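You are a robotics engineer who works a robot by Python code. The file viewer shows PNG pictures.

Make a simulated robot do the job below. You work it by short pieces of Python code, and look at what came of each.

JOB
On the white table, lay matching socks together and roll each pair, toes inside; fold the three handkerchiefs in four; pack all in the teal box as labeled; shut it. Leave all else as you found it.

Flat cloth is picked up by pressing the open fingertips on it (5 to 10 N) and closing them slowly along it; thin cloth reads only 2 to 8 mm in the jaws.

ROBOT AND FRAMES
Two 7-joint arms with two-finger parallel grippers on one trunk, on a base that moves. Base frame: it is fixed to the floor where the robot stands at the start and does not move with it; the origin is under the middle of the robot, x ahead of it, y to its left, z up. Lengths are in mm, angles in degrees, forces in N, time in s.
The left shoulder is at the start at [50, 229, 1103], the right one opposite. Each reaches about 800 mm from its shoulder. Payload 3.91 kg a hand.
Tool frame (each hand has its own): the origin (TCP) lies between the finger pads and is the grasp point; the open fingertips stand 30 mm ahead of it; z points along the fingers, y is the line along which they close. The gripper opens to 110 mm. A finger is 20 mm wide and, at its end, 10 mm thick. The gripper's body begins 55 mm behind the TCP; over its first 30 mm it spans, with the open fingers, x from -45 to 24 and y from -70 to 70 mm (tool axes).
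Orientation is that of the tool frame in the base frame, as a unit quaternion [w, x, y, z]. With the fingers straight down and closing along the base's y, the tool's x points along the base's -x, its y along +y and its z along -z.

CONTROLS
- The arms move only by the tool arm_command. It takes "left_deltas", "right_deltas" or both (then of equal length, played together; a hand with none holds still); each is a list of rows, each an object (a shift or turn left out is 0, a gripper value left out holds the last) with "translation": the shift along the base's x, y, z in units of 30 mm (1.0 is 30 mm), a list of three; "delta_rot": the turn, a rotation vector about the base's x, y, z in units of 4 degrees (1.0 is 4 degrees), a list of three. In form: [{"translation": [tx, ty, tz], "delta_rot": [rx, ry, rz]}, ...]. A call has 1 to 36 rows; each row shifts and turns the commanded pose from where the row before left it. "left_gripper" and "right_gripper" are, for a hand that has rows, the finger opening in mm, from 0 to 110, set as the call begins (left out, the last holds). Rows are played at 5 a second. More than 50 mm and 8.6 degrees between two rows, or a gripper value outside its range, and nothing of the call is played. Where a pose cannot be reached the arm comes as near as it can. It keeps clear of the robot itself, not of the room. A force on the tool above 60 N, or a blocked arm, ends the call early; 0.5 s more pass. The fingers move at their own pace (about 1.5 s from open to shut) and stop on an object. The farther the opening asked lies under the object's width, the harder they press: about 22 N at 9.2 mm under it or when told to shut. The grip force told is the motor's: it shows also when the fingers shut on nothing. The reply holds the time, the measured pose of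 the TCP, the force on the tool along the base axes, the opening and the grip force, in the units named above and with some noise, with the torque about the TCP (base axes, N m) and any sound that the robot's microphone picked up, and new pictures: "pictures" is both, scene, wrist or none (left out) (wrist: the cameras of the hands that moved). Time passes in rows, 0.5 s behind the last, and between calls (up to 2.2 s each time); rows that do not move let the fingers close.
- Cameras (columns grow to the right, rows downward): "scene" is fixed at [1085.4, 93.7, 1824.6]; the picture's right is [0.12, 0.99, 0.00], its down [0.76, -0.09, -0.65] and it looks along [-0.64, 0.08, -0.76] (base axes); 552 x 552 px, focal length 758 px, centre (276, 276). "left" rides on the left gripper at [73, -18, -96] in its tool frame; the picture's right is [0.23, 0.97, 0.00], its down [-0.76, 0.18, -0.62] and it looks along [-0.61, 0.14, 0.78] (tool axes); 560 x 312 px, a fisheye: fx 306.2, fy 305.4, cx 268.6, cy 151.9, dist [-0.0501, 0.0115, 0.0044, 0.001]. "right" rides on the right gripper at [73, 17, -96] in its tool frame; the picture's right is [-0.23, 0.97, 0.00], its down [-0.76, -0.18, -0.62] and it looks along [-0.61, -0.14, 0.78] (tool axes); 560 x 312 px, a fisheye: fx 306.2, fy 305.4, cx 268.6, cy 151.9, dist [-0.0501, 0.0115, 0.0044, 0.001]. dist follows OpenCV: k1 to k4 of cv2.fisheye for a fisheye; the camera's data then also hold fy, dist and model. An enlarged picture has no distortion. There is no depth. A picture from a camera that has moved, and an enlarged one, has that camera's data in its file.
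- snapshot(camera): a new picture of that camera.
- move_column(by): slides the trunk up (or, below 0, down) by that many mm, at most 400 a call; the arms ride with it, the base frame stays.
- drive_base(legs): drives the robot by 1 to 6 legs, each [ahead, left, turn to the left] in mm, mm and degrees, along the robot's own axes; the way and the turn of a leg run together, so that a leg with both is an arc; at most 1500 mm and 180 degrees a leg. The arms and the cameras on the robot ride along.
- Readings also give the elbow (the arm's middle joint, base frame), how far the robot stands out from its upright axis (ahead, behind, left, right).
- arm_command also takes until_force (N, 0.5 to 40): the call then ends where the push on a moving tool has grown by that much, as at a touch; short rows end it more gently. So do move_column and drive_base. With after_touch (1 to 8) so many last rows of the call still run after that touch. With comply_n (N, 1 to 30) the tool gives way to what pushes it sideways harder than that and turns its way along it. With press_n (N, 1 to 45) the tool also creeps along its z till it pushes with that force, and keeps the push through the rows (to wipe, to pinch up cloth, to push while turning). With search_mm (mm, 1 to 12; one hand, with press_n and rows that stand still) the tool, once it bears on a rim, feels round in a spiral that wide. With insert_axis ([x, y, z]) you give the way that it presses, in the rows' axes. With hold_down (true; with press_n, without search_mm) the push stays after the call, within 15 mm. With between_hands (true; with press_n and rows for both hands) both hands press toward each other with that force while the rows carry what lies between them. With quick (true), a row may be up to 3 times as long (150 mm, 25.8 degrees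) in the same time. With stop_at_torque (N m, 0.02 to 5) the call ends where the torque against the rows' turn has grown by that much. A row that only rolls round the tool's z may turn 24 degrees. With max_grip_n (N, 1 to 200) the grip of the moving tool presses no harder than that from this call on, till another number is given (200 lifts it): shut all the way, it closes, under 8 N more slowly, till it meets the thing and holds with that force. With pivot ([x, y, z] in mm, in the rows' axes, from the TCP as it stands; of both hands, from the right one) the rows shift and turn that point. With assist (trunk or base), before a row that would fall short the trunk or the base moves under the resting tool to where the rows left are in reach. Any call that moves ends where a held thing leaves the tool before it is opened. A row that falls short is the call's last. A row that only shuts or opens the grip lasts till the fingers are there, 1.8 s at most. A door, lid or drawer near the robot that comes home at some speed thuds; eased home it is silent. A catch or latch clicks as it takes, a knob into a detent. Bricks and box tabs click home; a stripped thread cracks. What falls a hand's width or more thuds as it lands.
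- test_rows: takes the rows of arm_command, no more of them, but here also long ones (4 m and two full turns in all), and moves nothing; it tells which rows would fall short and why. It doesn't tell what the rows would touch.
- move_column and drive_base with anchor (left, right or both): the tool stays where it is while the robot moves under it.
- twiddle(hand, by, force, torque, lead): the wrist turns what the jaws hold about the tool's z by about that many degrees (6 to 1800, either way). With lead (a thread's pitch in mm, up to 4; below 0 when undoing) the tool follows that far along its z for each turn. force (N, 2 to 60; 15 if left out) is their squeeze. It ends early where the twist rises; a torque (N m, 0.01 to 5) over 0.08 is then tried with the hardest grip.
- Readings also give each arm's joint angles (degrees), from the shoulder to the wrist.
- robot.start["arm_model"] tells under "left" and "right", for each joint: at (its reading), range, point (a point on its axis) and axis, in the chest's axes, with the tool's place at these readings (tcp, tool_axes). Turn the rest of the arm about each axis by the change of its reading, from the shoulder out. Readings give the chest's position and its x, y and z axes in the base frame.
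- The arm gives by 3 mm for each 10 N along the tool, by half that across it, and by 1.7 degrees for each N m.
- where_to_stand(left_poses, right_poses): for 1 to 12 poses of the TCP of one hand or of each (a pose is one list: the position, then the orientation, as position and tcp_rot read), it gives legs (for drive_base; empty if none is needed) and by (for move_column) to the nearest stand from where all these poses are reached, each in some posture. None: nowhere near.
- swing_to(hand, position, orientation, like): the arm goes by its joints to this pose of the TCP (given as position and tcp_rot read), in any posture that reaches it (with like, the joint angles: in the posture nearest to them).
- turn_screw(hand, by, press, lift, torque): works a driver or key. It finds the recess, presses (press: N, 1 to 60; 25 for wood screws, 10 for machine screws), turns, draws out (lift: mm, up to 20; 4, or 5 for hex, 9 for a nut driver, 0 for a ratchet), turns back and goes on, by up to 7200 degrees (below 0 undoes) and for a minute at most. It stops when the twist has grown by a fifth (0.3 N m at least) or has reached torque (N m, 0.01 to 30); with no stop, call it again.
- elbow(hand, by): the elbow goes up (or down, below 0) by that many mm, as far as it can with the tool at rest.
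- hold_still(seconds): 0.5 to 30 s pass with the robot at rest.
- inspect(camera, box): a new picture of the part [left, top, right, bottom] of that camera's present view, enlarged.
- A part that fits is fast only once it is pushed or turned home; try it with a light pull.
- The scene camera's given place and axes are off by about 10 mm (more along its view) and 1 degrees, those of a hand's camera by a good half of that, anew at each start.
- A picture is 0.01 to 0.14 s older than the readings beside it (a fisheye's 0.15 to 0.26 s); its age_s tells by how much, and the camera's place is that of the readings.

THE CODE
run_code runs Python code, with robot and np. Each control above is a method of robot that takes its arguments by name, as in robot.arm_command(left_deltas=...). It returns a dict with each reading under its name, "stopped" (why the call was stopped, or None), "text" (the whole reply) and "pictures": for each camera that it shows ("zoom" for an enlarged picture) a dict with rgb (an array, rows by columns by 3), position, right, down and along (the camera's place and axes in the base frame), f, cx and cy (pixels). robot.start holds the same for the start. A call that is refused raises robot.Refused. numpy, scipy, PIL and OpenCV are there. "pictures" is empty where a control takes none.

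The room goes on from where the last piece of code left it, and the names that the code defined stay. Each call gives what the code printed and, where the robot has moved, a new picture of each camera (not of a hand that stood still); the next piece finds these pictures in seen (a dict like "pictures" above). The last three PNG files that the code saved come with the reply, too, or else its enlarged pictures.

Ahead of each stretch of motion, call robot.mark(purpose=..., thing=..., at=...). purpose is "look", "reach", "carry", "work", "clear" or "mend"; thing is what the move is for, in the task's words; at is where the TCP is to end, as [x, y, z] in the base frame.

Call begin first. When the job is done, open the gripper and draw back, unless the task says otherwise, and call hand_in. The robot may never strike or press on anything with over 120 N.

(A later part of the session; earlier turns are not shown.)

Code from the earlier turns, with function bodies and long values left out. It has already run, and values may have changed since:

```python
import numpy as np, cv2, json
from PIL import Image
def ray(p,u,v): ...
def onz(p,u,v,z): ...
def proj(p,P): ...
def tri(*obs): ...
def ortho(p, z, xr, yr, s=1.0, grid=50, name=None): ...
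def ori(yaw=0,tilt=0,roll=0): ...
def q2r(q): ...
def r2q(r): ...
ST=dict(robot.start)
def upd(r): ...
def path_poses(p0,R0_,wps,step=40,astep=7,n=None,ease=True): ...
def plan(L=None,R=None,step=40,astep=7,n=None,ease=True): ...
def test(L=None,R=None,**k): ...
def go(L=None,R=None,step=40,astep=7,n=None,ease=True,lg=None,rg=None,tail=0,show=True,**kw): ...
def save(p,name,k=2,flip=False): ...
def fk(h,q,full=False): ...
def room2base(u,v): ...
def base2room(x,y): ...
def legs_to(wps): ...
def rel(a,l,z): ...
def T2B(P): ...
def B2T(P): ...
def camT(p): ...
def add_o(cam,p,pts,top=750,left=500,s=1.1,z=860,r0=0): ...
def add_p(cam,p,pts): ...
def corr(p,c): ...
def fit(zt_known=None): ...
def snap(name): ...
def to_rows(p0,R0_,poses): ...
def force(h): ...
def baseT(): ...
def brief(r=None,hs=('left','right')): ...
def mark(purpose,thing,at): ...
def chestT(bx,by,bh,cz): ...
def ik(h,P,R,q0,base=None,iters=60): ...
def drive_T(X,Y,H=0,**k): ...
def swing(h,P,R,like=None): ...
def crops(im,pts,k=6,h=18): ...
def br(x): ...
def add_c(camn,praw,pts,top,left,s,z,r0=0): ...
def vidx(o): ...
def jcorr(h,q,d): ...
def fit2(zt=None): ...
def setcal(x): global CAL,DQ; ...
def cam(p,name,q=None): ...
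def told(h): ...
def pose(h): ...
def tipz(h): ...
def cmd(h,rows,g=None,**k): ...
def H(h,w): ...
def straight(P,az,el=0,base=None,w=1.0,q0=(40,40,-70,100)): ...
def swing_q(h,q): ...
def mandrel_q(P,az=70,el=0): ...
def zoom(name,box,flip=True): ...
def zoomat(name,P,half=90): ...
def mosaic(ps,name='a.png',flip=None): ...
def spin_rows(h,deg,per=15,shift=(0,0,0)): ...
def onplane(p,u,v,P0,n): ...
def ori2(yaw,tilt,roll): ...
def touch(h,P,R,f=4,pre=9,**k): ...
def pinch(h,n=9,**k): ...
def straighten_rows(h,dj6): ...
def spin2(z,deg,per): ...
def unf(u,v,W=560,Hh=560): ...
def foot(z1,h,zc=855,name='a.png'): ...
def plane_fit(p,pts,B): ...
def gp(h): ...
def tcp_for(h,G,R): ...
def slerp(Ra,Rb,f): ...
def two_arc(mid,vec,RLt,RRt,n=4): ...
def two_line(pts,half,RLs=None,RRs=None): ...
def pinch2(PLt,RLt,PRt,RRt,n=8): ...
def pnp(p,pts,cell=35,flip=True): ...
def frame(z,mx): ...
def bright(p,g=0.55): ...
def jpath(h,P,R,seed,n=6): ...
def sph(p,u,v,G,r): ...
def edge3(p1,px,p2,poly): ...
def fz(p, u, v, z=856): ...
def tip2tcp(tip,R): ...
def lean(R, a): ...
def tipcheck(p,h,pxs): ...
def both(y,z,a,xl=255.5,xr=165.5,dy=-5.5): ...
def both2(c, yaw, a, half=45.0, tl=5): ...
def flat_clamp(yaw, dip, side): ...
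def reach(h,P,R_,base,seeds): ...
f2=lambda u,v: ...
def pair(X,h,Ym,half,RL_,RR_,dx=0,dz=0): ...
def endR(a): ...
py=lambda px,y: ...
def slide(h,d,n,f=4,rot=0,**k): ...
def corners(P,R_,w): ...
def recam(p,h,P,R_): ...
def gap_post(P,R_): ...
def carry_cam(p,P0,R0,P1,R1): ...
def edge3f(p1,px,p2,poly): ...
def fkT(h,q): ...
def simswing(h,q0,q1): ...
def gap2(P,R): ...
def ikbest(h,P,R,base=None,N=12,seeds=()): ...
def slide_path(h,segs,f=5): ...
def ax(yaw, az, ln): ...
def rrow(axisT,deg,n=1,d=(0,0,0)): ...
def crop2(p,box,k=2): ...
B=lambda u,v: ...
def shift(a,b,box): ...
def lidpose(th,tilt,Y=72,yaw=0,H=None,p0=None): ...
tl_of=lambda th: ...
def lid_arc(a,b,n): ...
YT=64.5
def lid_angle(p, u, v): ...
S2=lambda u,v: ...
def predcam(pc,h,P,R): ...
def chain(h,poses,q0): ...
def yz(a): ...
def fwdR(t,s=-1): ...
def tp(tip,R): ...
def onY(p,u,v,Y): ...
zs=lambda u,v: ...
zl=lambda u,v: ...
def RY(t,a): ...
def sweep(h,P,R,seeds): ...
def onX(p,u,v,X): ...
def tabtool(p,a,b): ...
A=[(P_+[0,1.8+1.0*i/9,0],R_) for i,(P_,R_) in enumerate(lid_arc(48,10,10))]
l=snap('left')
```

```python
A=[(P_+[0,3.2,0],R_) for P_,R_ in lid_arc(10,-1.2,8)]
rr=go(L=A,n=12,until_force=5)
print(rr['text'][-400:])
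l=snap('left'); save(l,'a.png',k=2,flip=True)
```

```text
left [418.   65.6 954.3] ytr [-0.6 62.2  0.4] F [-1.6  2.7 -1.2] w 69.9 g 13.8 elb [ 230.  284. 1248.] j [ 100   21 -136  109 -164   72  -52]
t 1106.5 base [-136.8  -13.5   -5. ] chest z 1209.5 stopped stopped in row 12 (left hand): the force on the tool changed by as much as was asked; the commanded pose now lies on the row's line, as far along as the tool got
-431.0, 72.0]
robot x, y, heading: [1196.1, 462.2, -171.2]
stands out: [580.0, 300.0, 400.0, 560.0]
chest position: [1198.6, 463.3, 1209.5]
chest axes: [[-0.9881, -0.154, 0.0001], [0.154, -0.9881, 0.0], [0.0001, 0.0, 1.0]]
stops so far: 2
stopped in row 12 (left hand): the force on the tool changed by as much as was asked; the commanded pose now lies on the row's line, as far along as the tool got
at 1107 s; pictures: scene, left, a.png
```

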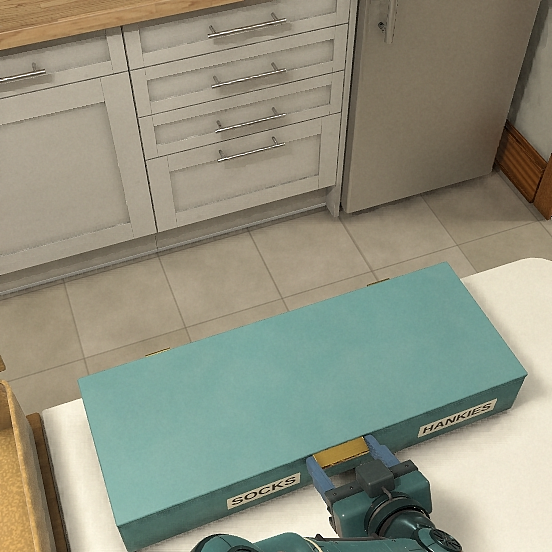

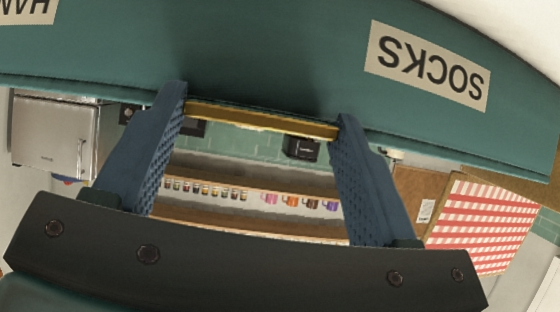

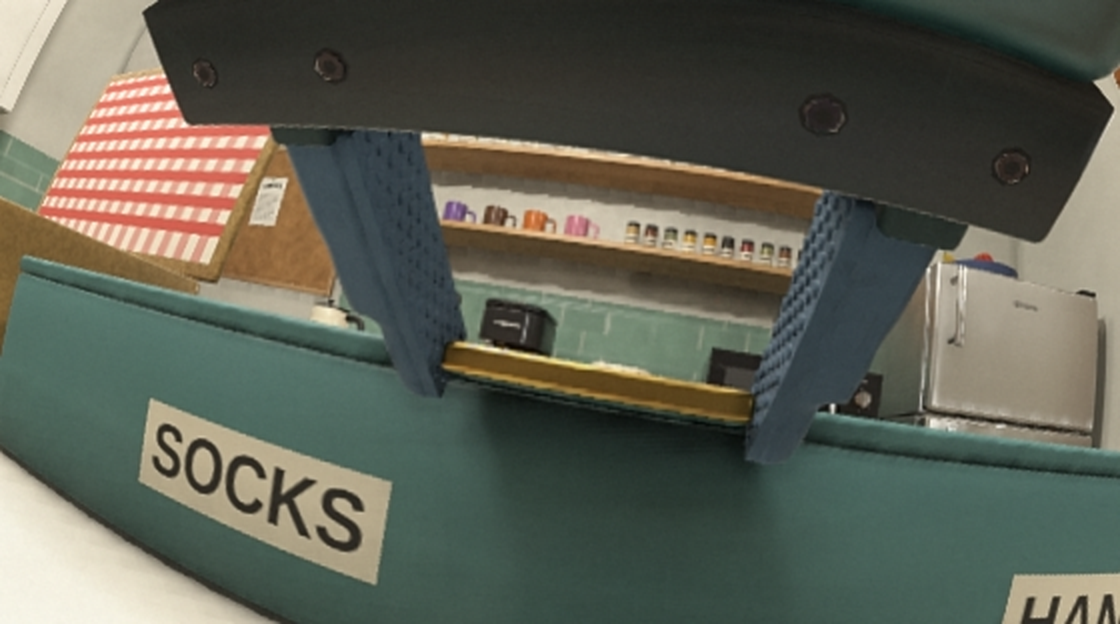

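```python
P,R=pose('left')
W=[(P+R.apply([0,0,-35]),R),([330,110,1020],ori(0,48)),([260,190,1065],ori(5,32))]
t_=test(L=W)
mark('clear','teal box lid',W[-1][0])
cmd('left',[{}]*2,g=92)
if 'every row' in t_['text']:
    go(L=W,step=30,astep=5)
l=snap('left'); save(l,'a.png',k=2,flip=True)
z=zoomat('scene',[500,65,920],230); save(z,'b.png',k=2)
r=snap('right'); save(r,'c.png',k=2,flip=True)
```

```text
8 rows: every row is in reach
left [ 259.6  188.  1066.2] ytr [ 5.  31.8 -0.8] F [-0.   1.6 -0.4] w 92.0 g 0.0 elb [  88.  466. 1290.] j [ 124   63 -123  143 -115   76  -88]
t 1110.1 base [-136.8  -13.5   -5. ] chest z 1211.7 stopped None
at 1110 s; pictures: scene, left, a.png, b.png, c.png
```

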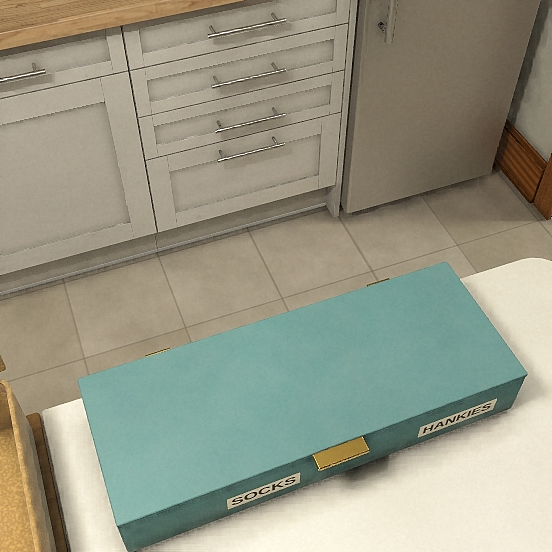

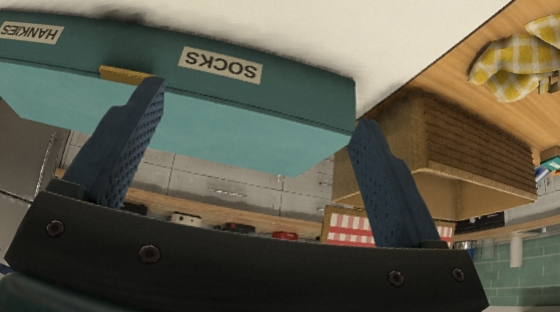

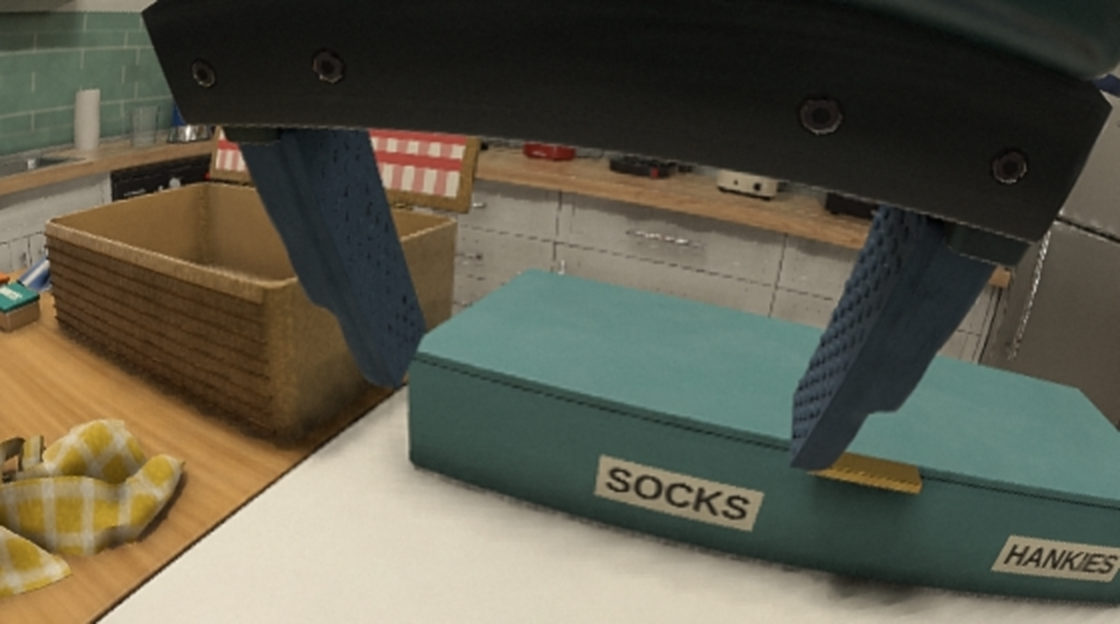

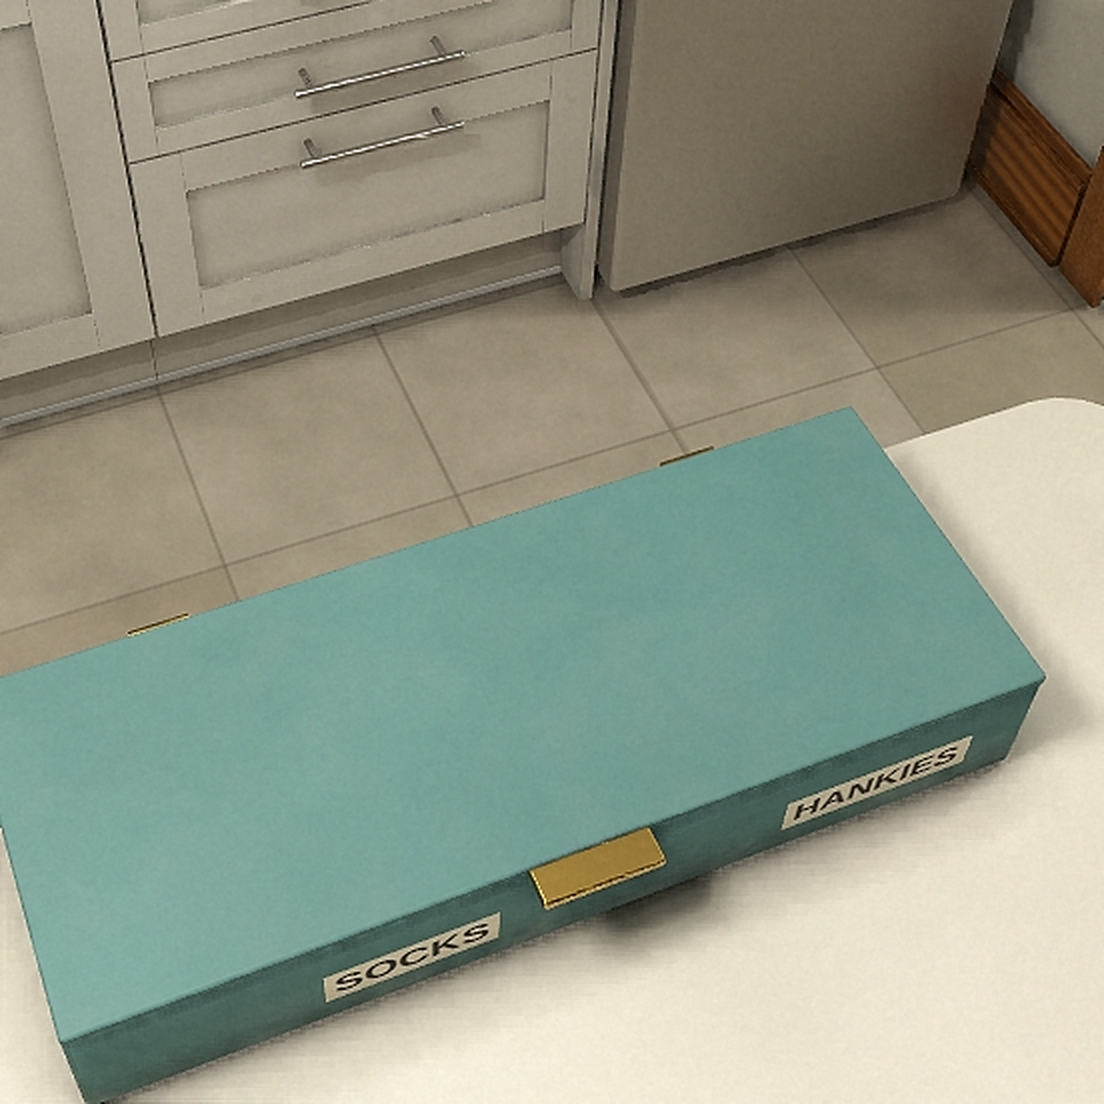

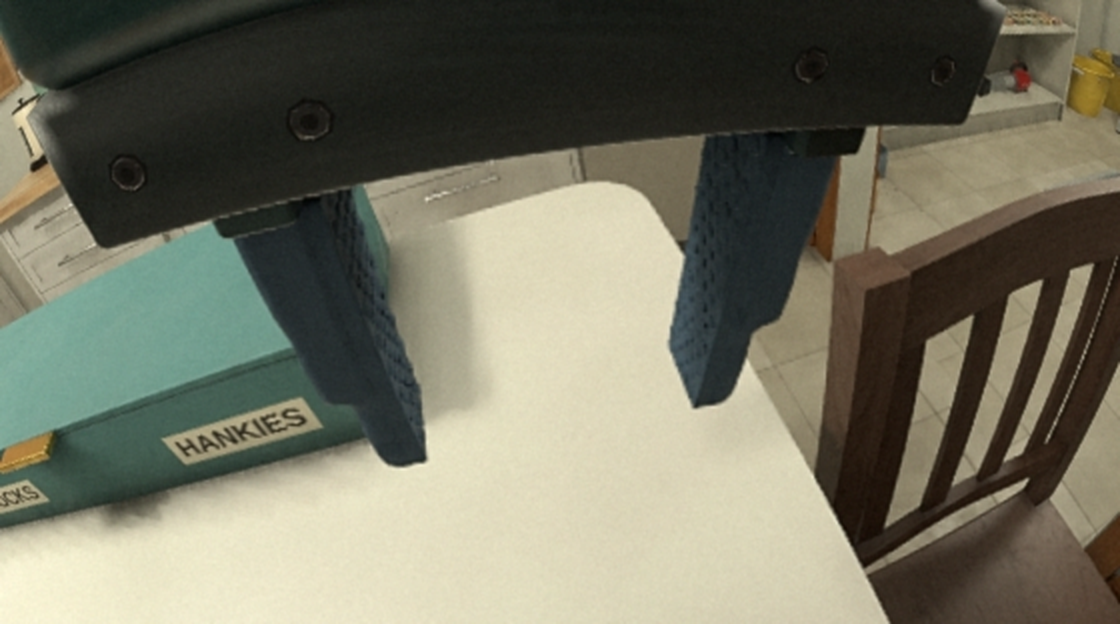

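```python
s0=robot.start['pictures']['scene']['rgb']; s1=robot.snapshot(camera='scene')['pictures']['scene']['rgb']
Image.fromarray(np.hstack([s0,s1,(s0.astype(int)//2+s1.astype(int)//2).astype(np.uint8)])).save('a.png'); brief()
```

```text
left [ 259.6  188.  1066.2] ytr [ 5.  31.8 -0.8] F [-0.   1.6 -0.4] w 92.0 g 0.0 elb [  88.  466. 1290.] j [ 124   63 -123  143 -115   76  -88]
right [ 280.4 -329.3 1061.1] ytr [-1.6 10.3  8.1] F [ 0.4 -0.4  0.3] w 60.1 g 0.1 elb [  22. -514. 1124.] j [  56   58  -40  113   80 -103   40]
t 1110.1 base [-136.8  -13.5   -5. ] chest z 1211.7 stopped None
at 1110 s; pictures: a.png
```

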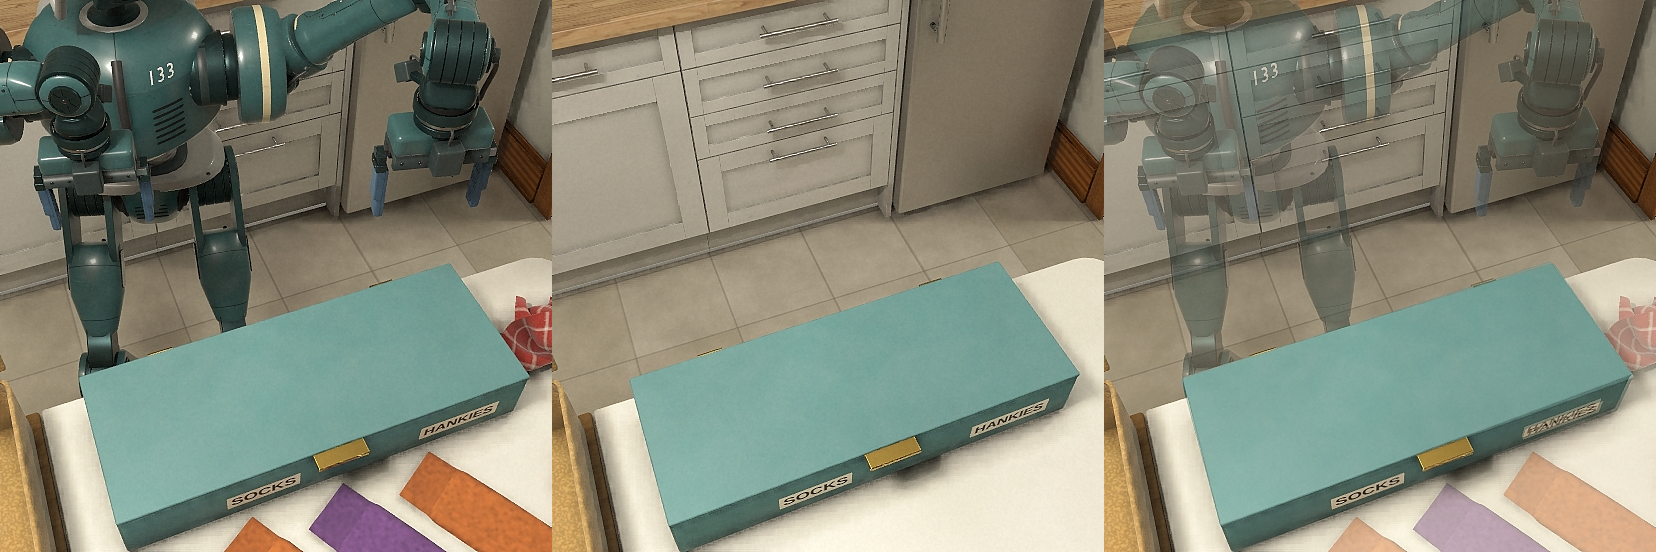

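Request:
hand_in()

```text
Handed in.
```

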